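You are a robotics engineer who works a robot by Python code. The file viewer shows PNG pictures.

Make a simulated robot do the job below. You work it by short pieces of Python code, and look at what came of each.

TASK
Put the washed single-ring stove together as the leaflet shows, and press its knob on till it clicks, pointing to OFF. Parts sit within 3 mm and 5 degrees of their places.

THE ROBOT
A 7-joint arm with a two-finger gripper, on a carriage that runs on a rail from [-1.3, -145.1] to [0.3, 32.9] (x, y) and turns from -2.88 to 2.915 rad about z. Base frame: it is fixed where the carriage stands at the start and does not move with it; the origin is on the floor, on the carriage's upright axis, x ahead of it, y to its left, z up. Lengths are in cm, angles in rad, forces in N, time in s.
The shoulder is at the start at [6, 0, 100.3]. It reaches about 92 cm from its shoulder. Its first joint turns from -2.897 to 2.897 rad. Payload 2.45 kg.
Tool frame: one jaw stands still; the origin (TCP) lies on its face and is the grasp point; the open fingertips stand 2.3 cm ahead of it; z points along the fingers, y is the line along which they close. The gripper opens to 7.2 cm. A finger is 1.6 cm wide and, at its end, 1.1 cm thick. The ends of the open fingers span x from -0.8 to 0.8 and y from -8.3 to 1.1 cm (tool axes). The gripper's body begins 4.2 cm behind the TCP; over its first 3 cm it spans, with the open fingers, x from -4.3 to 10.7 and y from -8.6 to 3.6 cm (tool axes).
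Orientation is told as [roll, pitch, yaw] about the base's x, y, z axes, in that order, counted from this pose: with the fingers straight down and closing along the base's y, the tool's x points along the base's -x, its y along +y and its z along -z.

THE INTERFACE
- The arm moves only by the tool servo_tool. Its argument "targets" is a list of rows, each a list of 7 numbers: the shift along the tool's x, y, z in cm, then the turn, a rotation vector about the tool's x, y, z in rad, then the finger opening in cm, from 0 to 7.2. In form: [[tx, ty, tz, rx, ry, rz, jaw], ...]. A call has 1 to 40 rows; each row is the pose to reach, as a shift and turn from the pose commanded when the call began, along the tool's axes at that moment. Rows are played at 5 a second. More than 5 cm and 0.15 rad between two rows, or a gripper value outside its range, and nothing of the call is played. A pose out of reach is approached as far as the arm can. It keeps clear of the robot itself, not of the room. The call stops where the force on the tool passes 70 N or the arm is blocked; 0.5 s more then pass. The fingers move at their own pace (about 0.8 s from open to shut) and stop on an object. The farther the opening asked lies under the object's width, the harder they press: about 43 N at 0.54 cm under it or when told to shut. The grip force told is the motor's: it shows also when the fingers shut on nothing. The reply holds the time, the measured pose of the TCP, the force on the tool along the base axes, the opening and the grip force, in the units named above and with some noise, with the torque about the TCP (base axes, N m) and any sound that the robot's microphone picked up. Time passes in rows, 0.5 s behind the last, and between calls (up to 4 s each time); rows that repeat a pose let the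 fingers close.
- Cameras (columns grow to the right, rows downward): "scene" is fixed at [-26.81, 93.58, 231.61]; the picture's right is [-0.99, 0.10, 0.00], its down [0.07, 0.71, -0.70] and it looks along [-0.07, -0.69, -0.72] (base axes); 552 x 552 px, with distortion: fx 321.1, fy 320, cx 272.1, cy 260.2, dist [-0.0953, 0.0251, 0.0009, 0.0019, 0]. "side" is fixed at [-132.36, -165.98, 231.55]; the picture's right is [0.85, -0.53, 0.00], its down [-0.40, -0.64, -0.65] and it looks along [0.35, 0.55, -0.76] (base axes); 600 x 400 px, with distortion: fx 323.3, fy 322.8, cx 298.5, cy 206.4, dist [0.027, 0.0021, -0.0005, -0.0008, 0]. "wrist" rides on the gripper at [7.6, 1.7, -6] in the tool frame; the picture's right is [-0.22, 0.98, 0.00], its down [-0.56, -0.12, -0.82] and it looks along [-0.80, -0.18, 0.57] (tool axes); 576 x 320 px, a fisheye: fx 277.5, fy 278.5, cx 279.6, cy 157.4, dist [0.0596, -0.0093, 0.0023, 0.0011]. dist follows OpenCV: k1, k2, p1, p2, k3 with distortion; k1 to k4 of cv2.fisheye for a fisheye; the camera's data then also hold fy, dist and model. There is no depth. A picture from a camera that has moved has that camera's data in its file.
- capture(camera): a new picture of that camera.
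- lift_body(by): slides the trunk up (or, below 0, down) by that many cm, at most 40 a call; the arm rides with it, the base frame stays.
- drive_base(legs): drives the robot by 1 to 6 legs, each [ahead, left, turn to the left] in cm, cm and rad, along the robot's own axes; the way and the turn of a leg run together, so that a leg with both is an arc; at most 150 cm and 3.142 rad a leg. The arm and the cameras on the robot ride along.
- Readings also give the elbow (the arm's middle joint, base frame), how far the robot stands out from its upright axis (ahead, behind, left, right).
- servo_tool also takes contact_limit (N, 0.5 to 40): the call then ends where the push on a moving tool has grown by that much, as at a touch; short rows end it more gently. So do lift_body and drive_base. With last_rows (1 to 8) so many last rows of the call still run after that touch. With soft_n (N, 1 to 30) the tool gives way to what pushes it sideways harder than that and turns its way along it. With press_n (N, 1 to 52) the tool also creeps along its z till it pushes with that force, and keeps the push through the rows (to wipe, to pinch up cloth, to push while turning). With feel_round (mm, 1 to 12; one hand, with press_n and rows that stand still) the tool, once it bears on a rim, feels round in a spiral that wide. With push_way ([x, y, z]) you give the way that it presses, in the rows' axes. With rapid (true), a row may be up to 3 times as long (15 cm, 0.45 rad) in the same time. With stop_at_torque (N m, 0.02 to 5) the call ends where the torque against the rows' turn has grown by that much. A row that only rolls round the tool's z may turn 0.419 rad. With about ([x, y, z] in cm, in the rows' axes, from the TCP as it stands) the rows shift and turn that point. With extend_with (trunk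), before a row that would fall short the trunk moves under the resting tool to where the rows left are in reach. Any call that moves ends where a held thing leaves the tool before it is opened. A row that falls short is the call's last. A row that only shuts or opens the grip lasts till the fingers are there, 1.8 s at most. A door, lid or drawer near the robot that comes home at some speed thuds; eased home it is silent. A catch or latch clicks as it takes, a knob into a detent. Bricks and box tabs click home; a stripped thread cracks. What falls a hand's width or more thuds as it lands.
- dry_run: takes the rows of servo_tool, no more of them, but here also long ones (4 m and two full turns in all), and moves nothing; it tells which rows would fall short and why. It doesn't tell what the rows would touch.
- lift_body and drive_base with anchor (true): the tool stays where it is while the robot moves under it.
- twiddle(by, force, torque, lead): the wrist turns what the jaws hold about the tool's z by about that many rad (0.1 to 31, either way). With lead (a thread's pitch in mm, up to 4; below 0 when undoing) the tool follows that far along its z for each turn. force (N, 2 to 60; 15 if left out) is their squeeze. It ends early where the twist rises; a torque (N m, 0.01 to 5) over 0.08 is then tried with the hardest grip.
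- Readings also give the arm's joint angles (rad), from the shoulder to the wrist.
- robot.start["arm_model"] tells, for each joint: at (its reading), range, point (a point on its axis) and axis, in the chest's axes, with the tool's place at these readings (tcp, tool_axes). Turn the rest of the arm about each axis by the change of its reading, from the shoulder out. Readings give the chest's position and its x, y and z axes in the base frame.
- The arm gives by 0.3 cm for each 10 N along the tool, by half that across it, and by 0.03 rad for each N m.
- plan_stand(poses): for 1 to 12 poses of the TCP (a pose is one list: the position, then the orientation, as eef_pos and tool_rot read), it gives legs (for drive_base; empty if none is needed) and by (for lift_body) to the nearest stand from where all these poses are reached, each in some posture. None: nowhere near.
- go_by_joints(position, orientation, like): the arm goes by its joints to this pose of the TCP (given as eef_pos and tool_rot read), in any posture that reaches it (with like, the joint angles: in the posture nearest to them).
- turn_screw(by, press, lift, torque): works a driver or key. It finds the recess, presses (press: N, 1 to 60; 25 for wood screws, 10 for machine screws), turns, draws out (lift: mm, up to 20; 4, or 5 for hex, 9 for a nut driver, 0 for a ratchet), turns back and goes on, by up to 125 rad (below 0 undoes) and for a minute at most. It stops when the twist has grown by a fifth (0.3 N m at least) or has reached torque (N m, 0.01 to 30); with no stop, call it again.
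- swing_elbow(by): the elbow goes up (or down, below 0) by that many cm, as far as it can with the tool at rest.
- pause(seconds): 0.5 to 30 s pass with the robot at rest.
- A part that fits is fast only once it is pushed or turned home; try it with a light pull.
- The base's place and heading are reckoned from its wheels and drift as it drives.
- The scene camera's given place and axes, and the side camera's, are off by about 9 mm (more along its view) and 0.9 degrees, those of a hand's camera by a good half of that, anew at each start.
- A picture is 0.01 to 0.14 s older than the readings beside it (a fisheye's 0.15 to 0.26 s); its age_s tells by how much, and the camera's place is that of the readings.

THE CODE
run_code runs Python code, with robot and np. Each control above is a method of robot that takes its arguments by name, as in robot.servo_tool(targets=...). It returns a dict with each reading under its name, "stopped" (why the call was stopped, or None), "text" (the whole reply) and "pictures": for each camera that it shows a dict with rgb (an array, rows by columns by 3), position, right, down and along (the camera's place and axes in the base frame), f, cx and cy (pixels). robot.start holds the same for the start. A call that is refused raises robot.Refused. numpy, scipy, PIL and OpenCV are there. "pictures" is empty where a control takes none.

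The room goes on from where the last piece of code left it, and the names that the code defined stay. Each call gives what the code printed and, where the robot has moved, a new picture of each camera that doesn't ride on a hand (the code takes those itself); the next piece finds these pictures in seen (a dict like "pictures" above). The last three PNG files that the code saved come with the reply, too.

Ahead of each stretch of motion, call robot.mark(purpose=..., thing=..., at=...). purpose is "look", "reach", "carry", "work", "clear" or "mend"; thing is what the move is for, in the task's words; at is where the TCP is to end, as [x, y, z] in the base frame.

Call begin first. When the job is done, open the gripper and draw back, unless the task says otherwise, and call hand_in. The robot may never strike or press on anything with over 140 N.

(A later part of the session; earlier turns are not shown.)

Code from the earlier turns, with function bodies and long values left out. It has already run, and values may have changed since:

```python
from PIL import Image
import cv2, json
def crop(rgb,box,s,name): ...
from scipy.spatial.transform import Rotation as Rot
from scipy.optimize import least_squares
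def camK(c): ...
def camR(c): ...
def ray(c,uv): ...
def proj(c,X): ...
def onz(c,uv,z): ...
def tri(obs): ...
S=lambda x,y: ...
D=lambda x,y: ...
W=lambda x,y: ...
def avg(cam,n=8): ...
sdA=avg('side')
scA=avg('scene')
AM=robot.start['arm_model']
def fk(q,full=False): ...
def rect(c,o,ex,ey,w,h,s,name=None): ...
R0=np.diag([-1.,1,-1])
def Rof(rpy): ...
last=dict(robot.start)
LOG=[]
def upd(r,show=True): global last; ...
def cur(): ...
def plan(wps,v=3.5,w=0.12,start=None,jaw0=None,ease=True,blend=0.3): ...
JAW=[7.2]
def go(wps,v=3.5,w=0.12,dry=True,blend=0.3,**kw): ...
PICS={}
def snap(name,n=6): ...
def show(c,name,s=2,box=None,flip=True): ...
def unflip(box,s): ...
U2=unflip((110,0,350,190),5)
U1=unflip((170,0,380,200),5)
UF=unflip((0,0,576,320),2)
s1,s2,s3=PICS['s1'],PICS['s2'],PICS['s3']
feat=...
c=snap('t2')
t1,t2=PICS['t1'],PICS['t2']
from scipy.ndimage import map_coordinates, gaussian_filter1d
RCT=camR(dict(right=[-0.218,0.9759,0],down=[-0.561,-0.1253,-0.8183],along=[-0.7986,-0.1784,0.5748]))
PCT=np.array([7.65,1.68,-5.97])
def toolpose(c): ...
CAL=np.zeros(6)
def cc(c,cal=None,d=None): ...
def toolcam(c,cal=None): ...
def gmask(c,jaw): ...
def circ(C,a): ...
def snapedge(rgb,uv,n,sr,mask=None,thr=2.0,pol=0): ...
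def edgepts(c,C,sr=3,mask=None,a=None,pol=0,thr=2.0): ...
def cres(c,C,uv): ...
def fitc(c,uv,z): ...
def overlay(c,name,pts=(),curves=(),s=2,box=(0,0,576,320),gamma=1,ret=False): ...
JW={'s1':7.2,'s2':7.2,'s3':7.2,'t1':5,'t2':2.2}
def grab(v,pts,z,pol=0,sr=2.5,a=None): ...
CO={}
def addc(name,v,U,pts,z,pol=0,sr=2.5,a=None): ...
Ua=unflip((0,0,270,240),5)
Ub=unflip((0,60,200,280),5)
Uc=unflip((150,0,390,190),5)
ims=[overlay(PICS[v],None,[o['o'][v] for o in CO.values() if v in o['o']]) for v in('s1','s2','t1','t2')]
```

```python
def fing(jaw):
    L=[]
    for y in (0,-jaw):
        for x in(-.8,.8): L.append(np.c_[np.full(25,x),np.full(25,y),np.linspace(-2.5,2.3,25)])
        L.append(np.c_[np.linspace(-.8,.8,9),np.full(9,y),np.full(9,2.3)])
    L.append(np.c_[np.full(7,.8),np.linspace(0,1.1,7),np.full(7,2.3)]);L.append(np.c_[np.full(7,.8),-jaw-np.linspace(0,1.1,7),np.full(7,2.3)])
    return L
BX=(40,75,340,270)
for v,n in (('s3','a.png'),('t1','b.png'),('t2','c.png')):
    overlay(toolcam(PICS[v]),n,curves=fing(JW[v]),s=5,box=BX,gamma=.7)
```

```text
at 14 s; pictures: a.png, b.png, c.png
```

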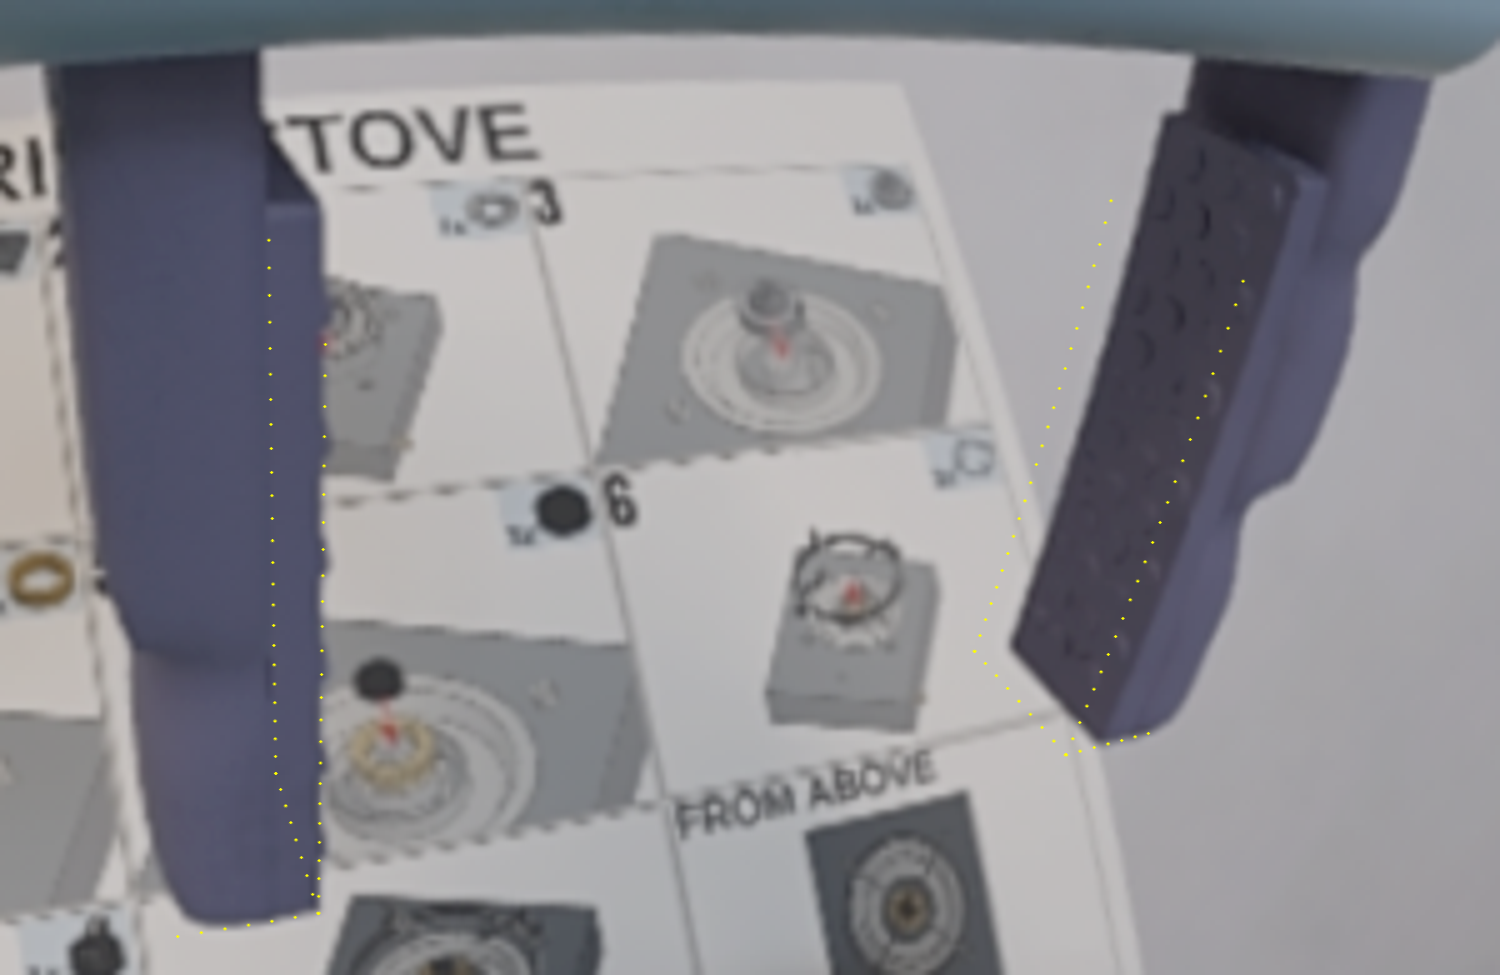

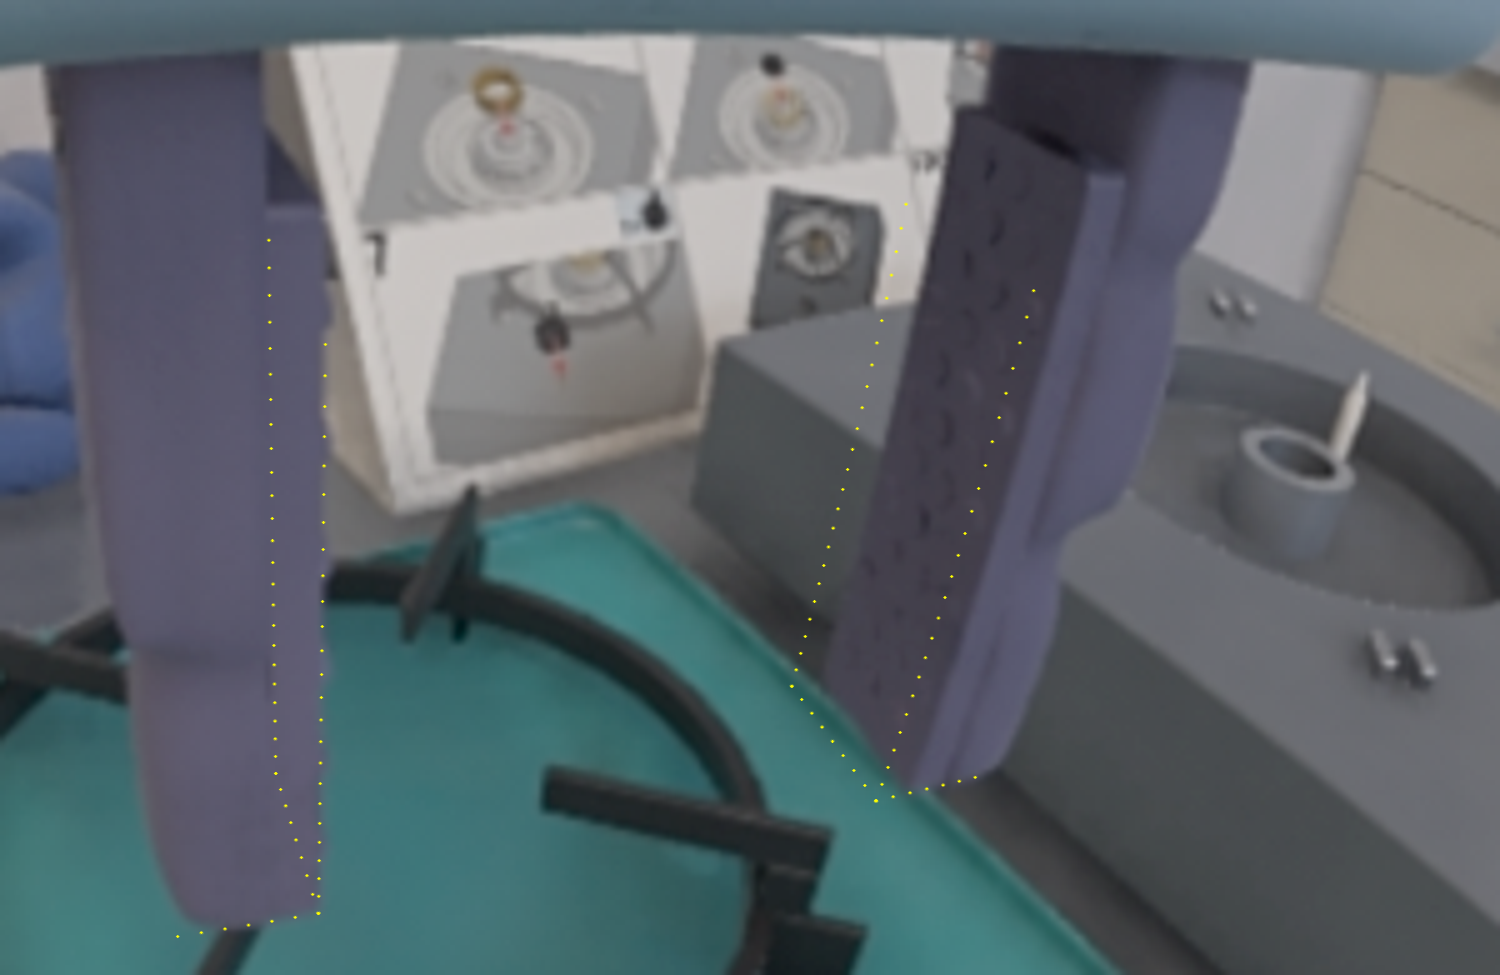

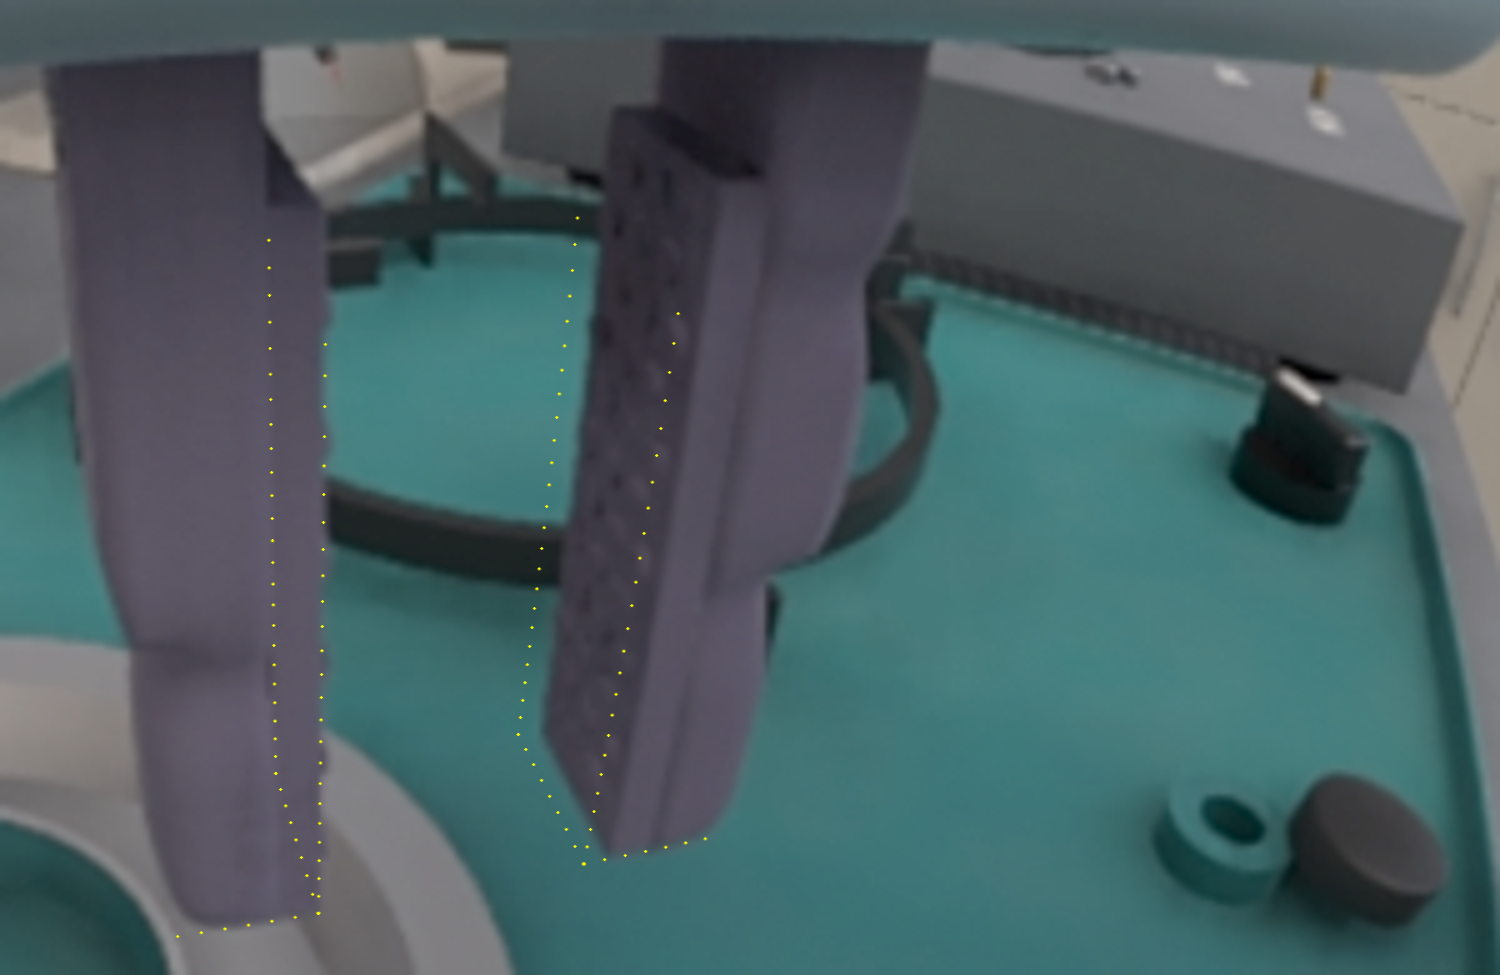

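```python
UB=unflip(BX,5)
FO=[((.8,0,2.3),0,UB(320,911))]
for j,a,b in ((7.2,(1098,744),(1009,646)),(4.98,(910,797),(822,683)),(2.2,(608,858),(541,731))):
    FO+=[((.8,-j,2.3),1,UB(*a)),((-.8,-j,2.3),1,UB(*b))]
PO={k:{[n for n in PICS if PICS[n] is c_][0]:uv for c_,uv in v} for k,v in feat.items()}
PO['ign']['t1']=Ua(1017,220);PO['fr1']['t1']=Ua(870,150);PO['fr2']['t1']=Ua(896,154);PO['nl1']['t1']=Ua(1032,497);PO['nl2']['t1']=Ua(1072,507)
PO['nr1']['t1']=Ua(1249,356);PO['nr2']['t1']=Ua(1263,375);PO['cFL']['t1']=Ua(371,191)
PO['cNLb']={'t1':Ua(1206,1141),'t2':Ub(706,444)}
PO['kw1']={'t1':Ua(902,1096),'t2':Ub(582,423)};PO['kw2']={'t1':Ua(898,1168),'t2':Ub(617,451)}
PO['spb']={'s1':U1(669,868),'t2':Ub(617,148)}
PO['lfBL']={'s1':UF(329,331),'s2':UF(323,358),'t1':Ua(46,364)}
PO['lfk']={'s1':UF(450,226),'s2':UF(469,229),'s3':UF(511,481),'t1':Ua(305,63)}
PO['lfr']={'s1':UF(386,179),'s2':UF(391,174),'s3':UF(401,403),'t1':UB(497,91)}
PO['g1']={'s1':UF(197,424),'s2':UF(156,488),'t1':Ua(196,618)}
PO['g2']={'s1':UF(285,329),'s2':UF(268,360),'t1':Ua(123,335)}
PO['g3']={'s1':UF(135,348),'s2':UF(90,383),'t1':Uc(183,217)}
PO['org']={'s1':UF(108,294),'t1':UF(239,313),'t2':UF(142,315)}
DV={}; PT={}; GRP={}; GOFF={}
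def bundle(sp=0.05,sr=0.001,fixcal=False,verbose=True):
    global CAL
    views=sorted({v for o in PO.values() for v in o}|{v for o in CO.values() for v in o['o']})
    grps=sorted({GRP[v] for v in views if v in GRP})
    pk=[k for k in PO if len(PO[k])>1]; ck=list(CO)
    x0=np.r_[CAL,0,0,np.zeros(3*len(grps)),np.zeros(6*len(views)),np.ravel([tri([(cc(PICS[v]),uv) for v,uv in PO[k].items()])[0] for k in pk]),np.ravel([CO[k]['C'] for k in ck])]
    def un(x):
        i=8; g=dict(zip(grps,x[i:i+3*len(grps)].reshape(-1,3))); i+=3*len(grps); d=dict(zip(views,x[i:i+6*len(views)].reshape(-1,6))); i+=6*len(views)
        p=dict(zip(pk,x[i:i+3*len(pk)].reshape(-1,3))); i+=3*len(pk); return x[:6],x[6:8],g,d,p,dict(zip(ck,x[i:].reshape(-1,4)))
    def full(v,g,d):
        dd=d[v].copy()
        if v in GRP:
            gg=g[GRP[v]]; p=toolpose(PICS[v])[0]-[0,-60,0]; dd+=np.r_[gg[0]-gg[2]*p[1],gg[1]+gg[2]*p[0],0,0,0,gg[2]]
        return dd
    def res(x,rep=False):
        cal,fo,g,d,p,C=un(x); cams={v:cc(PICS[v],cal,full(v,g,d)) for v in views}; R={}
        R['cal']=np.r_[cal[:3]/.4,cal[3:]/.008,fo/.04]; R['d']=np.ravel([np.r_[a[:3]/sp,a[3:]/sr] for a in d.values()])
        R['g']=np.ravel([a/[.1,.5,.005] for a in g.values()])
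        tc=toolcam(s1,cal); R['f']=np.ravel([(proj(tc,np.array(X)+[0,fo[0]*(1-2*m),fo[1]])[0]-uv)/.5 for X,m,uv in FO])
        for k in pk: R[k]=np.ravel([(proj(cams[v],p[k])[0]-uv)/.5 for v,uv in PO[k].items()])
        for k in ck:
            for v,e in CO[k]['o'].items(): R[k+':'+v]=cres(cams[v],C[k],e)/.8
        R['con']=np.array(cons(p,C))
        return R if rep else np.concatenate(list(R.values()))
    s=least_squares(res,x0,loss='soft_l1',f_scale=1.5,x_scale='jac',max_nfev=25)
    cal,fo,g,d,p,C=un(s.x); CAL=cal; PT.update(p); GOFF.update(g)
    for v in views: DV[v]=full(v,g,d)
    for k in ck: CO[k]['C']=C[k]
    sd_=np.sqrt(np.diag(np.linalg.pinv(s.jac.T@s.jac)))
    print('cal',cal.round(4),fo.round(3),'sd',sd_[:6].round(4),g)
    R=res(s.x,True); print({k:round(float(np.sqrt((r**2).mean())),2) for k,r in R.items() if len(r)})
    if verbose:
        for v in views: print(v,d[v].round(4))
        for k in pk: print(k,p[k].round(2))
    for k in ck: print(k,C[k].round(2))
def cons(p,C):
    r=[*(C['sock'][:3]-C['socki'][:3])/.02,*(C['sock'][:2]-C['well'][:2])/.02,*(C['trayo'][:2]-C['trayi'][:2])/.02]
    zs=np.array([p[k][2] for k in('nl1','nl2','nr1','nr2','fl1','fl2','fr1','fr2')]); r+=list((zs-zs.mean())/.03)
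    r+=[(p['cFR'][2]-C['well'][2])/.03,(p['cFL'][2]-C['well'][2])/.03,(p['spb'][2]-C['well'][2])/.05,*(p['ign'][:2]-p['ignb'][:2])/.05]
    return r
np.set_printoptions(suppress=True,linewidth=150)
bundle()
```

```text
cal [-0.1569 -0.0278  0.3957 -0.0009 -0.0136 -0.0046] [ 0.059 -0.014] sd [0.0462 0.0301 0.0654 0.0014 0.0019 0.0017] {}
{'cal': 0.91, 'd': 1.93, 'f': 1.05, 'ign': 0.81, 'ignb': 0.34, 'nl1': 0.43, 'nl2': 0.09, 'nr1': 0.22, 'nr2': 0.46, 'fl1': 0.15, 'fl2': 0.58, 'fr1': 0.34, 'fr2': 0.41, 'cFR': 0.65, 'cFL': 0.6, 'cNLb': 0.34, 'kw1': 0.13, 'kw2': 0.08, 'spb': 0.95, 'lfBL': 0.37, 'lfk': 0.35, 'lfr': 0.34, 'g1': 0.26, 'g2': 0.19, 'g3': 0.72, 'org': 2.86, 'well:s1': 0.24, 'well:s2': 0.33, 'well:t1': 0.24, 'sock:s2': 0.15, 'sock:t1': 0.51, 'socki:s2': 0.09, 'trayo:t1': 0.25, 'trayo:t2': 0.21, 'trayi:t1': 0.24, 'trayi:t2': 0.13, 'con': 0.3}
s1 [ 0.0392  0.0383 -0.0627 -0.0013  0.0012  0.0005]
s2 [-0.2682 -0.1413  0.1783 -0.0006 -0.0001 -0.0003]
s3 [ 0.0165  0.0191 -0.0423  0.0003  0.0001  0.    ]
t1 [ 0.2174 -0.0092  0.0202  0.0008 -0.0055 -0.0013]
t2 [-0.0654 -0.0592  0.0033  0.0005 -0.      0.0006]
ign [ 71.89 -92.79  89.87]
ignb [ 71.88 -92.82  84.97]
nl1 [ 64.47 -81.44  88.05]
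nl2 [ 63.65 -82.23  88.05]
nr1 [ 64.36 -98.16  88.06]
nr2 [ 63.51 -97.33  88.05]
fl1 [ 79.6  -81.54  88.05]
fl2 [ 80.42 -82.36  88.05]
fr1 [ 80.35 -97.54  88.06]
fr2 [ 79.62 -98.39  88.06]
cFR [  85.24 -103.4    87.42]
cFL [ 85.46 -76.57  87.42]
cNLb [ 51.64 -76.17  81.34]
kw1 [ 57.04 -68.92  83.27]
kw2 [ 56.06 -67.68  83.25]
spb [ 55.69 -89.75  87.44]
lfBL [ 90.64 -67.89  80.19]
lfk [ 95.05 -81.09  87.74]
lfr [ 97.62 -75.25  92.38]
g1 [ 72.93 -62.28  85.36]
g2 [ 83.74 -66.63  85.37]
g3 [ 83.88 -51.32  85.33]
org [104.22 -33.8   80.65]
well [ 71.94 -89.85  87.42   7.99]
sock [ 71.95 -89.85  87.4    1.92]
socki [ 71.95 -89.85  87.4    1.31]
trayo [ 74.87 -35.07  82.07   8.91]
trayi [ 74.85 -35.06  82.21   4.12]
at 14 s; pictures: none, as the robot has not moved
```

```python
for k,l in zip(['start','s1','s2','s3','t1','t2'],[robot.start]+LOG[1:6]):
    c=PICS[k]; c['log']=l; t,R=fk(c['q']); A=np.array(l['chest axes']).T; 
    t=A@t+np.array(l['chest position']); R=A@R; p,Rc=toolpose(c)
    print(k,'cam-fk',(p-t).round(2),Rot.from_matrix(Rc@R.T).as_rotvec().round(4),'eef-fk',(c['eef']-t).round(2),Rot.from_matrix(Rof(c['rot'])@R.T).as_rotvec().round(4),'fk',t.round(2),Rot.from_matrix(R@R0.T).as_euler('xyz').round(4),l['chest position'])
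del PO['org']
bundle(sp=.12,sr=.002)
```

```text
start cam-fk [-0.04 -0.15 -0.06] [ 0.0006 -0.0008  0.0001] eef-fk [0.1  0.14 0.02] [ 0.0007 -0.0009 -0.002 ] fk [ 10.08 -40.88 110.97] [-0.0007  0.0009 -0.    ] [0.02, 0.01, 100.35]
s1 cam-fk [-0.12 -0.12  0.04] [ 0.0013 -0.0026 -0.0025] eef-fk [-0.19 -0.04  0.06] [ 0.0005 -0.0009 -0.0016] fk [ 52.04 -85.93 104.03] [-0.0005  0.0039  0.0046] [-0.43, -58.41, 100.26]
s2 cam-fk [-0.29  0.02 -0.09] [ 0.0013 -0.0025 -0.0006] eef-fk [-0.1  -0.03 -0.17] [ 0.0006 -0.0013 -0.0005] fk [ 61.39 -83.52 100.23] [-0.0026 -0.0047 -0.0045] [-0.38, -58.41, 100.43]
s3 cam-fk [-0.17  0.02 -0.06] [ 0.0004 -0.002   0.0013] eef-fk [-0.    0.03 -0.  ] [ 0.0003  0.0001 -0.0011] fk [ 75.96 -83.05 102.04] [-0.0003 -0.3181  0.0002] [-0.39, -58.41, 100.43]
t1 cam-fk [-0.16 -0.   -0.12] [-0.002   0.0001  0.    ] eef-fk [-0.17 -0.08 -0.08] [-0.      0.0009  0.0007] fk [ 62.05 -51.88 100.05] [ 0.0022  0.0011 -0.1987] [-0.38, -58.42, 100.45]
t2 cam-fk [-0.04 -0.12 -0.12] [-0.0004 -0.0001 -0.0012] eef-fk [-0.12 -0.11 -0.25] [-0.0011 -0.0002 -0.0014] fk [ 67.98 -34.9   92.16] [-0.0024 -0.0021 -0.7836] [-0.39, -58.43, 100.45]
cal [-0.1366 -0.043   0.3975 -0.0016 -0.0138 -0.0067] [ 0.059 -0.003] sd [0.0501 0.034  0.0665 0.0018 0.0022 0.0026] {}
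{'cal': 0.93, 'd': 0.92, 'f': 1.02, 'ign': 0.75, 'ignb': 0.33, 'nl1': 0.4, 'nl2': 0.11, 'nr1': 0.22, 'nr2': 0.39, 'fl1': 0.17, 'fl2': 0.57, 'fr1': 0.32, 'fr2': 0.32, 'cFR': 0.65, 'cFL': 0.58, 'cNLb': 0.2, 'kw1': 0.26, 'kw2': 0.21, 'spb': 0.52, 'lfBL': 0.31, 'lfk': 0.39, 'lfr': 0.26, 'g1': 0.19, 'g2': 0.18, 'g3': 0.62, 'well:s1': 0.22, 'well:s2': 0.33, 'well:t1': 0.23, 'sock:s2': 0.15, 'sock:t1': 0.5, 'socki:s2': 0.1, 'trayo:t1': 0.21, 'trayo:t2': 0.17, 'trayi:t1': 0.24, 'trayi:t2': 0.15, 'con': 0.25}
s1 [ 0.0833  0.0465 -0.0873 -0.0017  0.0013  0.0006]
s2 [-0.2672 -0.1199  0.184  -0.0007  0.0001 -0.0004]
s3 [ 0.027   0.0617 -0.0789  0.0006 -0.     -0.    ]
t1 [ 0.1754 -0.0717  0.0255  0.0011 -0.0058 -0.0018]
t2 [-0.0874  0.0673 -0.0031  0.0008  0.0005  0.0012]
ign [ 71.86 -92.71  89.89]
ignb [ 71.85 -92.74  85.  ]
nl1 [ 64.44 -81.4   88.07]
nl2 [ 63.63 -82.19  88.07]
nr1 [ 64.36 -98.09  88.07]
nr2 [ 63.52 -97.27  88.07]
fl1 [ 79.56 -81.47  88.07]
fl2 [ 80.38 -82.29  88.07]
fr1 [ 80.33 -97.43  88.08]
fr2 [ 79.6  -98.28  88.07]
cFR [  85.22 -103.27   87.44]
cFL [ 85.39 -76.51  87.44]
cNLb [ 51.63 -76.36  81.2 ]
kw1 [ 57.04 -69.09  83.13]
kw2 [ 56.05 -67.83  83.11]
spb [ 55.72 -89.72  87.45]
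lfBL [ 90.51 -67.82  80.27]
lfk [ 94.93 -80.99  87.79]
lfr [ 97.48 -75.17  92.41]
g1 [ 72.84 -62.27  85.42]
g2 [ 83.63 -66.59  85.43]
g3 [ 83.73 -51.32  85.41]
well [ 71.92 -89.78  87.44   7.98]
sock [ 71.93 -89.78  87.42   1.92]
socki [ 71.93 -89.78  87.43   1.31]
trayo [ 74.95 -34.97  81.9    9.  ]
trayi [ 74.94 -34.96  82.05   4.16]
at 14 s; pictures: none, as the robot has not moved
```

```python
c=snap('t2b'); JW['t2b']=2.2
print(c['position'],t2['position'],c['along'],t2['along'],c['age_s'],t2['age_s'])
def flow(a,b):
    g1=cv2.cvtColor(a['rgb'],cv2.COLOR_RGB2GRAY);g2=cv2.cvtColor(b['rgb'],cv2.COLOR_RGB2GRAY)
    p=cv2.goodFeaturesToTrack(g1,40,.02,15,mask=1-cv2.dilate(gmask(a,JAW[0]),np.ones((21,21),np.uint8))); q,st,_=cv2.calcOpticalFlowPyrLK(g1,g2,p,None); return np.c_[p[:,0],(q-p)[:,0]].round(2)
print(flow(t2,c)[:12])
```

```text
[ 63.72 -28.4   97.99] [ 63.72 -28.4   97.99] [ 0.4389 -0.6927 -0.5724] [ 0.4389 -0.6927 -0.5724] 0.234 0.234
[[ 76.   190.     0.02   0.01]
 [567.   173.    -0.03   0.01]
 [498.   211.    -0.06  -0.12]
 [571.   132.    -0.     0.02]
 [555.   148.    -0.06  -0.03]
 [250.   232.    -0.01  -0.03]
 [472.   218.    -0.01  -0.15]
 [570.   148.    -0.02  -0.1 ]
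 [416.   183.     0.05   0.02]
 [254.   217.     0.02   0.11]
 [ 33.   137.     0.05  -0.07]
 [383.   214.    -0.03  -0.07]]
at 14 s; pictures: none, as the robot has not moved
```

```python
def cv_(v): return cc(PICS[v],None,DV.get(v))
T=CO['trayi']['C']
def conc(c,uv,cen,z0,r0):
    uv=np.array(uv); s=least_squares(lambda x:cres(c,[cen[0],cen[1],x[0],x[1]],uv),[z0,r0]); return s.x.round(2),s.fun.std().round(2)
c=cv_('t2')
print('floor',conc(c,[UF(*p) for p in[(263,570),(283,497),(612,540),(597,590),(275,620),(590,470)]],T,80.5,6.5))
print('flange in',conc(c,[UF(*p) for p in[(222,570),(260,455),(450,372),(643,530),(620,615),(235,635)]],T,82,7.5))
print('collar bottom',conc(c,[UF(*p) for p in[(450,453),(400,462),(360,484),(500,461),(332,525)]],T,80.3,4.2))
print('collar out',conc(c,[UF(*p) for p in[(304,530),(440,420),(549,500),(405,620)]],T,82,4.3))
aa=np.linspace(0,6.28,90)
overlay(c,'a.png',curves=[circ([T[0],T[1],80.3,4.16],aa),circ([T[0],T[1],82.05,4.35],aa)],s=5,box=(220,0,490,160),gamma=.8);
```

```text
floor (array([80.85,  6.51]), np.float64(0.63))
flange in (array([82.  ,  7.68]), np.float64(1.11))
collar bottom (array([80.27,  4.29]), np.float64(0.59))
collar out (array([82.1 ,  4.38]), np.float64(0.31))
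at 14 s; pictures: a.png
```

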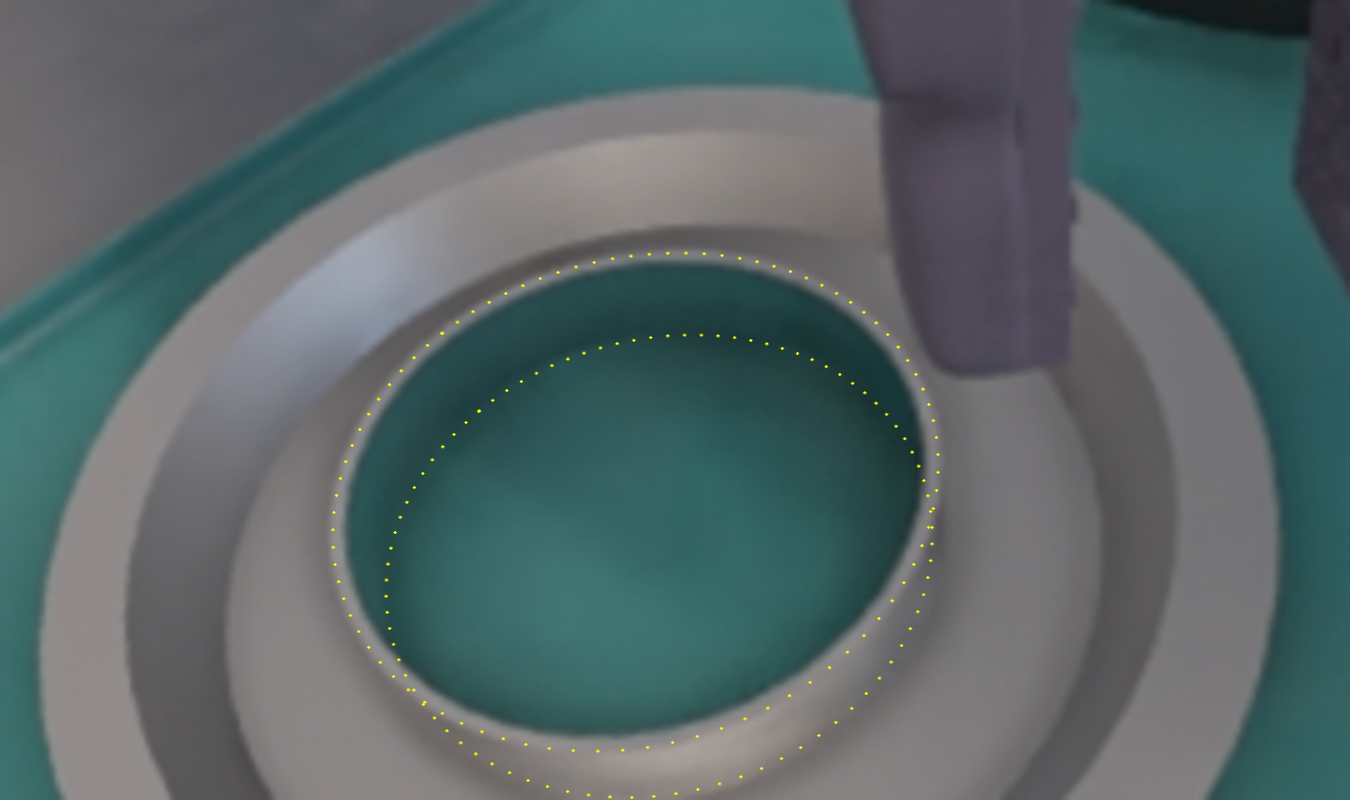

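```python
A=Rot.from_euler('z',0.0133).as_matrix()
p=A@np.array(AM['tcp'])+[-0.39,-58.42,100.35]; R=A@R0
tg=[([52,-86,104],[0,0,0]),([61,-83.5,100],[0,0,0]),([76,-83,102],[0,-.32,0]),([62,-52,100],[0,0,-.2]),([68,-35,92],[0,0,-.785])]
for i,(tp,tr) in enumerate(tg):
    mp,mR=np.array(LOG[i]['eef_pos']),Rof(LOG[i]['tool_rot'])
    p=p+R@(mR.T@(np.array(tp)-mp)); R=R@mR.T@Rof(tr)
    v=['s1','s2','s3','t1','t2'][i]; pc,Rc=toolpose(PICS[v])
    print(v,p.round(2),Rot.from_matrix(R@R0.T).as_euler('xyz').round(4),'eef-cmd',(LOG[i+1]['eef_pos']-p).round(2),'cam-cmd',(pc-p).round(2),Rot.from_matrix(Rc@R.T).as_rotvec().round(4),'vis-cmd',(pc+DV[v][:3]-p).round(2))
CMD=[p,R]
```

```text
s1 [ 52.1  -85.93 104.13] [-0.001  -0.001  -0.0007] eef-cmd [-0.25 -0.04 -0.04] cam-cmd [-0.18 -0.12 -0.06] [0.0018 0.0023 0.0028] vis-cmd [-0.1  -0.07 -0.15]
s2 [ 61.27 -83.5  100.07] [-0.001  -0.004  -0.0037] eef-cmd [ 0.02 -0.05 -0.01] cam-cmd [-0.17 -0.    0.06] [-0.0003 -0.0032 -0.0014] vis-cmd [-0.44 -0.12  0.25]
s3 [ 75.99 -82.93 101.99] [ 0.0011 -0.318   0.001 ] eef-cmd [-0.03 -0.09  0.05] cam-cmd [-0.2 -0.1  0. ] [-0.0009 -0.002   0.    ] vis-cmd [-0.17 -0.04 -0.07]
t1 [ 61.96 -51.94  99.98] [ 0.001   0.0002 -0.1977] eef-cmd [-0.08 -0.02 -0.01] cam-cmd [-0.06  0.05 -0.04] [-0.0007  0.0008 -0.001 ] vis-cmd [ 0.11 -0.02 -0.02]
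t2 [ 68.08 -34.99  91.99] [ 0.0002 -0.0021 -0.7847] eef-cmd [-0.22 -0.02 -0.08] cam-cmd [-0.14 -0.03  0.05] [-0.0023  0.0017 -0.0001] vis-cmd [-0.23  0.04  0.05]
at 14 s; pictures: none, as the robot has not moved
```

```python
CMD[0]=CMD[0]+[-.13,-.04,0]
def play(rows,**kw):
    r=upd(robot.servo_tool(targets=rows,**kw)); JAW[0]=rows[-1][6]
    if r['stopped'] or any(k in kw for k in('press_n','soft_n')):
        print('STOPPED:',r['stopped']); c=robot.capture(camera='wrist')['pictures']['wrist']; pc,Rc=toolpose(c); pm,Rm=cur()
        CMD[0]=(pc+pm)/2; CMD[1]=Rot.from_matrix([Rc,Rm]).mean().as_matrix()
    else:
        CMD[0]=CMD[0]+CMD[1]@np.array(rows[-1][:3]); CMD[1]=CMD[1]@Rot.from_rotvec(rows[-1][3:6]).as_matrix()
    print('   eef-cmd',(cur()[0]-CMD[0]).round(2))
    return r
def go(wps,v=3.5,w=0.12,blend=0.3,hold=0,**kw):
    rows=plan(wps,v,w,start=(CMD[0],CMD[1]),blend=blend); rows+=[rows[-1]]*hold
    t=robot.dry_run(targets=rows)['text']
    if 'every row is in reach' not in t: raise RuntimeError('DRY '+t)
    return play(rows,**kw)
def grip(j,n=1): return play([[0,0,0,0,0,0,j]]*n)
def upd(r,show=True):
    global last
    last=r; LOG.append({k:v for k,v in r.items() if k!='pictures'})
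    skip=('elbow','trunk','stands','chest axes','robot x','joints allow')
    if show: print(' | '.join(l for l in r['text'].split('\n') if not l.startswith(skip)))
    return r
def snap(name,n=6):
    c=avg('wrist',n); c['eef']=np.array(last['eef_pos']); c['rot']=np.array(last['tool_rot']); c['q']=last['joint angles']; c['log']=LOG[-1]; c['cmd']=(CMD[0].copy(),CMD[1].copy())
    pc,Rc=toolpose(c); c['raw']=(pc,Rc); t,R=fk(c['q']); A=np.array(last['chest axes']).T; t=A@t+np.array(last['chest position'])+[-.13,-.04,-.08]; R=A@R
    p=(pc+c['eef']+t)/3; R=Rot.from_matrix([Rc,Rof(c['rot']),R]).mean([1,1.5,2]).as_matrix()
    c['position']=p+R@PCT; c['right'],c['down'],c['along']=RCT@R.T
    PICS[name]=c; JW[name]=last['width']; return c
def u(a): return np.array([np.cos(a),np.sin(a),0.])
Z=np.array([0,0,1.])
TC=np.array([74.95,-34.97,0]); g=TC+3.72*u(np.radians(225))
go([(g+Z*88,[0,0,-np.pi/4],1.2),(g+Z*85.0,[0,0,-np.pi/4],1.2)],v=2.5,hold=1)
c=snap('t3')
overlay(cv_('t3'),'a.png',curves=[circ(CO['trayi']['C'],aa),circ(CO['trayo']['C'],aa)]);
def regrab(name,v,pol=0,sr=4,a=None,C=None,add=True):
    c=cv_(v); C=CO[name]['C'] if C is None else np.array(C,float); m=gmask(c,JW[v]); z=C[2]
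    e=edgepts(c,C,sr,m,a,pol); C=fitc(c,e,z); e=edgepts(c,C,1.5,m,a,pol); C=fitc(c,e,z); r=cres(c,C,e); e=e[abs(r)<1]
    print(name,v,C.round(2),len(e),r.std().round(2))
    if add: CO.setdefault(name,{'C':C,'o':{}})['o'][v]=e
    return e,C
regrab('trayi','t3',1);regrab('trayo','t3',0);
```

```text
time_s: 15.5 | eef_pos: [72.31, -37.54, 85.11] | tool_rot: [0.003, 0.005, -0.786] | ft_force: [-0.4, 0.3, 0.5] | moment: [0.01, -0.03, -0.01] | width: 1.12 | grasp_force: 0.0 | joint angles: [-0.431, 1.194, -0.421, 0.82, 0.023, 1.41, 0.497] | chest position: [-0.38, -58.41, 100.45]
   eef-cmd [-0.01  0.06  0.11]
trayi t3 [ 75.84 -32.62  82.05   1.66] 6 0.79
trayo t3 [ 75.19 -35.18  81.9    9.09] 4 0.93
at 15 s; pictures: scene, side, a.png
```

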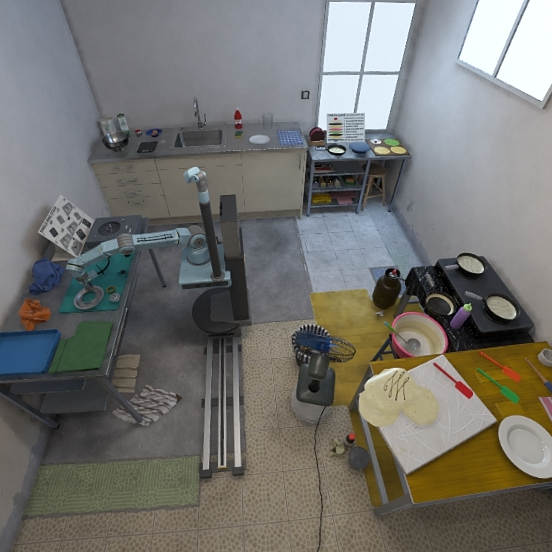

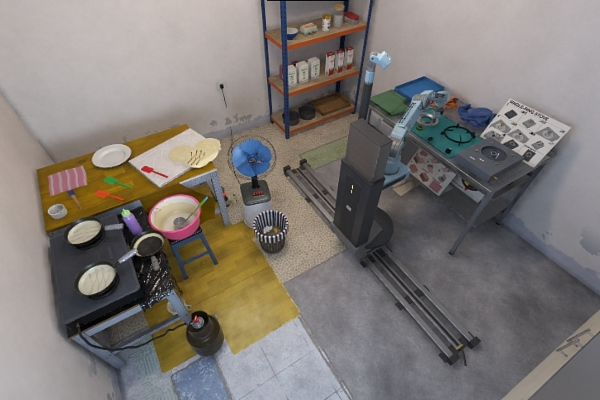

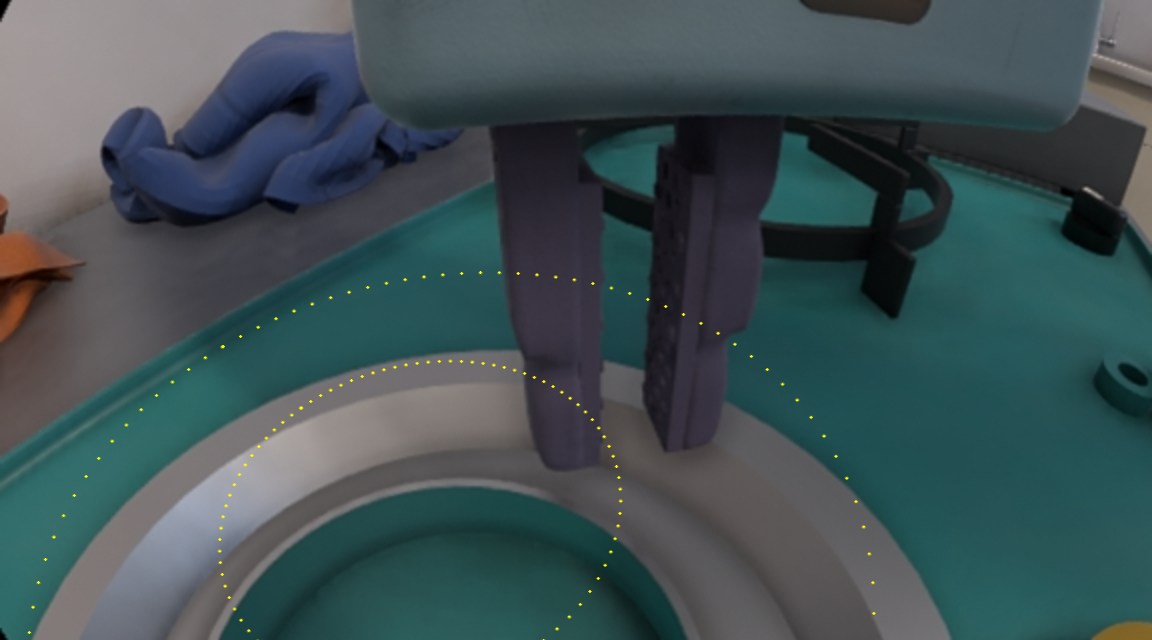

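```python
for k in('trayi','trayo'): CO[k]['o'].pop('t3')
c=cv_('t3')
Ci=fitc(c,np.array([UF(*p) for p in[(225,632),(310,535),(460,487),(600,530),(688,630)]]),82.05)
Co=fitc(c,np.array([UF(*p) for p in[(8,632),(200,437),(480,349),(780,425),(945,630)]]),81.9)
e1,Ci=regrab('trayi2','t3',1,C=Ci);e2,Co=regrab('trayo2','t3',0,C=Co)
overlay(c,'a.png',[e1,e2],curves=[np.array([PT['kw1'],PT['kw2'],PT['g1'],PT['cNLb']])]);
a=np.hstack([scA['rgb'][230:330,50:150],avg('scene')['rgb'][230:330,50:150]]); crop(a,(0,0,200,100),7,'b.png')
a=np.hstack([sdA['rgb'][90:170,390:490],avg('side')['rgb'][90:170,390:490]]); crop(a,(0,0,200,80),7,'c.png')
```

```text
trayi2 t3 [ 71.83 -32.32  82.05   4.03] 32 0.13
trayo2 t3 [ 71.86 -32.34  81.9    8.67] 28 0.1
at 15 s; pictures: a.png, b.png, c.png
```

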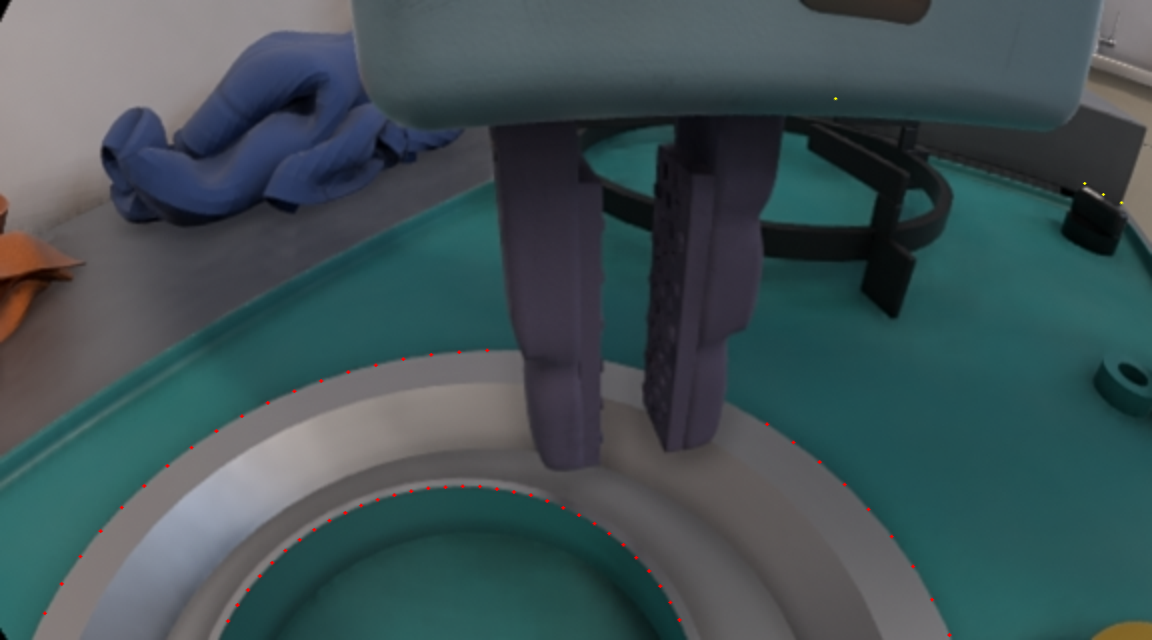

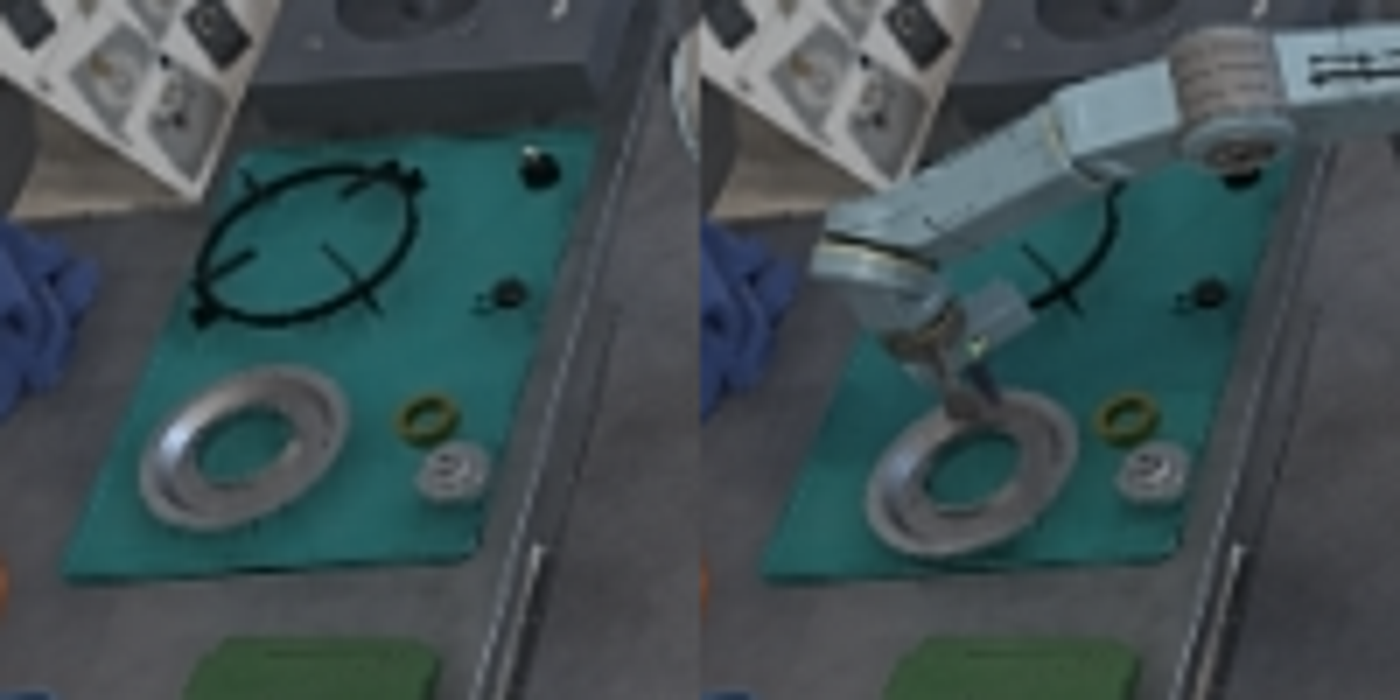

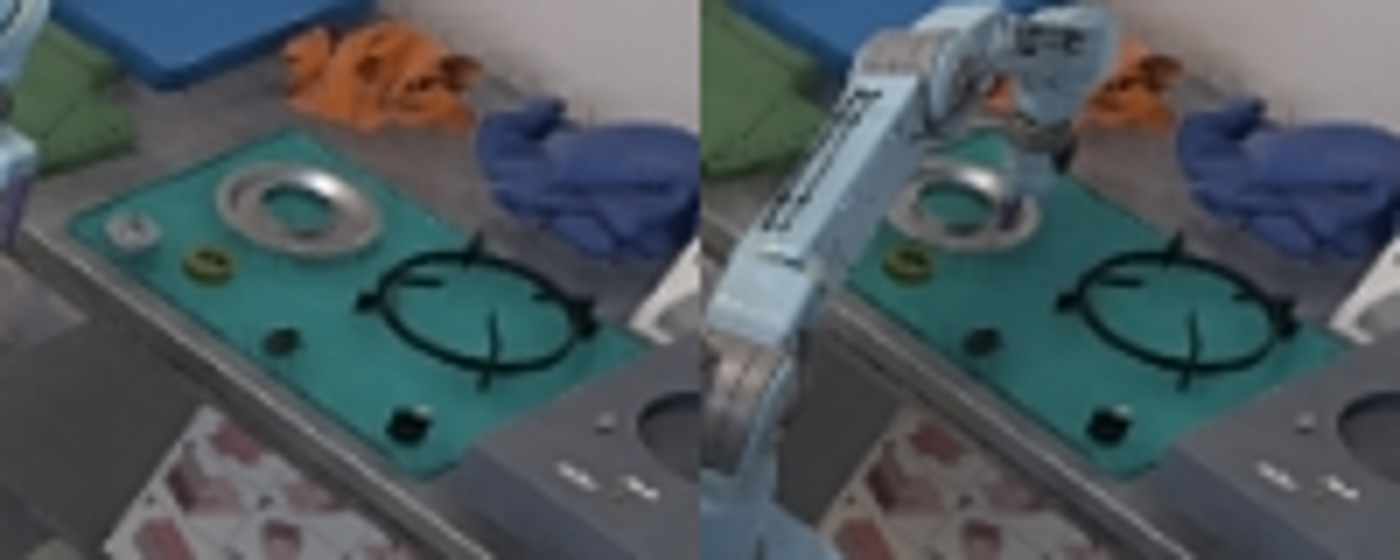

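```python
cons0=cons
def cons(p,C):
    return cons0(p,C)+[*(C['trayi2'][2:]-C['trayi'][2:])/.02,*(C['trayo2'][2:]-C['trayo'][2:])/.02,*(C['trayo2'][:2]-C['trayi2'][:2])/.02]
PO['kw1']['t3']=UF(1085,189);PO['kw2']['t3']=UF(1104,200)
PO['cNL']={'t2':Ub(765,273),'t3':UF(1146,129)}
PO['gf']={'t1':Uc(376,911),'t3':UF(895,317),'s1':UF(79,534)}
cons1=cons
def cons(p,C): return cons1(p,C)+[(p['cNL'][2]-C['well'][2])/.03]
bundle(sp=.1,sr=.002)
```

```text
cal [-0.1407 -0.0363  0.3942 -0.0007 -0.0129 -0.0069] [ 0.059 -0.002] sd [0.0479 0.0321 0.065  0.0016 0.002  0.0021] {}
{'cal': 0.91, 'd': 1.08, 'f': 1.02, 'ign': 0.71, 'ignb': 0.34, 'nl1': 0.4, 'nl2': 0.12, 'nr1': 0.24, 'nr2': 0.37, 'fl1': 0.17, 'fl2': 0.57, 'fr1': 0.34, 'fr2': 0.34, 'cFR': 0.64, 'cFL': 0.6, 'cNLb': 0.14, 'kw1': 0.42, 'kw2': 0.49, 'spb': 0.49, 'lfBL': 0.26, 'lfk': 0.38, 'lfr': 0.26, 'g1': 0.24, 'g2': 0.19, 'g3': 0.63, 'cNL': 0.77, 'gf': 0.38, 'well:s1': 0.23, 'well:s2': 0.33, 'well:t1': 0.24, 'sock:s2': 0.15, 'sock:t1': 0.5, 'socki:s2': 0.09, 'trayo:t1': 0.2, 'trayo:t2': 0.15, 'trayi:t1': 0.25, 'trayi:t2': 0.15, 'trayi2:t3': 0.18, 'trayo2:t3': 0.16, 'con': 0.26}
s1 [ 0.0409  0.0264 -0.0763 -0.0012  0.0015  0.0005]
s2 [-0.284  -0.1308  0.1621 -0.0004 -0.0001 -0.0006]
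s3 [ 0.0353  0.0576 -0.1057  0.0008  0.      0.0001]
t1 [ 0.1759 -0.0464 -0.0414  0.0014 -0.0069 -0.0021]
t2 [-0.0848  0.0626 -0.0481  0.0008  0.0007  0.0011]
t3 [ 0.0187  0.0054  0.2612 -0.001   0.0008  0.0006]
ign [ 71.89 -92.76  89.82]
ignb [ 71.88 -92.79  84.92]
nl1 [ 64.45 -81.41  87.99]
nl2 [ 63.63 -82.21  87.99]
nr1 [ 64.37 -98.16  88.  ]
nr2 [ 63.53 -97.34  87.99]
fl1 [ 79.59 -81.48  87.99]
fl2 [ 80.41 -82.3   87.99]
fr1 [ 80.37 -97.49  88.  ]
fr2 [ 79.64 -98.35  88.  ]
cFR [  85.28 -103.35   87.35]
cFL [ 85.42 -76.52  87.36]
cNLb [ 51.64 -76.26  81.21]
kw1 [ 57.02 -68.98  83.15]
kw2 [ 56.03 -67.71  83.15]
spb [ 55.7  -89.76  87.37]
lfBL [ 90.53 -67.82  80.18]
lfk [ 94.97 -81.    87.71]
lfr [ 97.52 -75.17  92.34]
g1 [ 72.84 -62.25  85.35]
g2 [ 83.64 -66.58  85.35]
g3 [ 83.73 -51.3   85.34]
cNL [ 51.86 -75.75  87.34]
gf [ 67.3  -50.47  80.44]
well [ 71.95 -89.82  87.35   8.01]
sock [ 71.95 -89.82  87.34   1.92]
socki [ 71.96 -89.82  87.34   1.31]
trayo [ 74.93 -34.97  81.85   8.99]
trayi [ 74.92 -34.96  82.     4.16]
trayi2 [ 71.97 -32.37  82.     4.16]
trayo2 [ 71.97 -32.37  81.85   8.98]
at 15 s; pictures: none, as the robot has not moved
```

```python
TC=np.array([71.97,-32.37,0]); g=TC+3.72*u(np.radians(225))
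robot.mark(purpose='reach',thing='drip tray',at=list(TC+4.0*u(np.radians(225))+Z*83.3))
go([(g+Z*85.0,[0,0,-np.pi/4],1.2)],v=2.5)
def settle(): upd(robot.pause(seconds=0.5))
settle(); c=snap('t4')
e1,_=regrab('trayi2','t4',1);e2,_=regrab('trayo2','t4',0)
overlay(cv_('t4'),'a.png',[e1,e2],curves=[circ(CO['trayi2']['C'],aa),circ(CO['trayo2']['C'],aa)]);
```

```text
time_s: 16.6 | eef_pos: [69.29, -35.03, 84.98] | tool_rot: [0.005, 0.004, -0.786] | ft_force: [0.8, -0.1, -0.1] | moment: [-0.01, -0.02, -0.02] | width: 1.12 | grasp_force: 0.0 | joint angles: [-0.524, 1.133, -0.459, 0.988, 0.101, 1.311, 0.529] | chest position: [-0.39, -58.42, 100.47]
   eef-cmd [-0.05 -0.03 -0.02]
time_s: 17.1 | eef_pos: [69.3, -35.02, 85.0] | tool_rot: [0.003, 0.004, -0.786] | ft_force: [0.4, -0.3, 0.0] | mean force: [0.01, -0.13, -0.29] | moment: [0.0, -0.02, 0.0] | width: 1.12 | grasp_force: 0.0 | joint angles: [-0.524, 1.133, -0.459, 0.986, 0.101, 1.312, 0.529] | chest position: [-0.39, -58.41, 100.47]
trayi2 t4 [ 71.81 -32.28  82.     4.17] 16 0.94
trayo2 t4 [ 71.5  -31.9   81.85   9.  ] 36 0.11
at 17 s; pictures: scene, side, a.png
```

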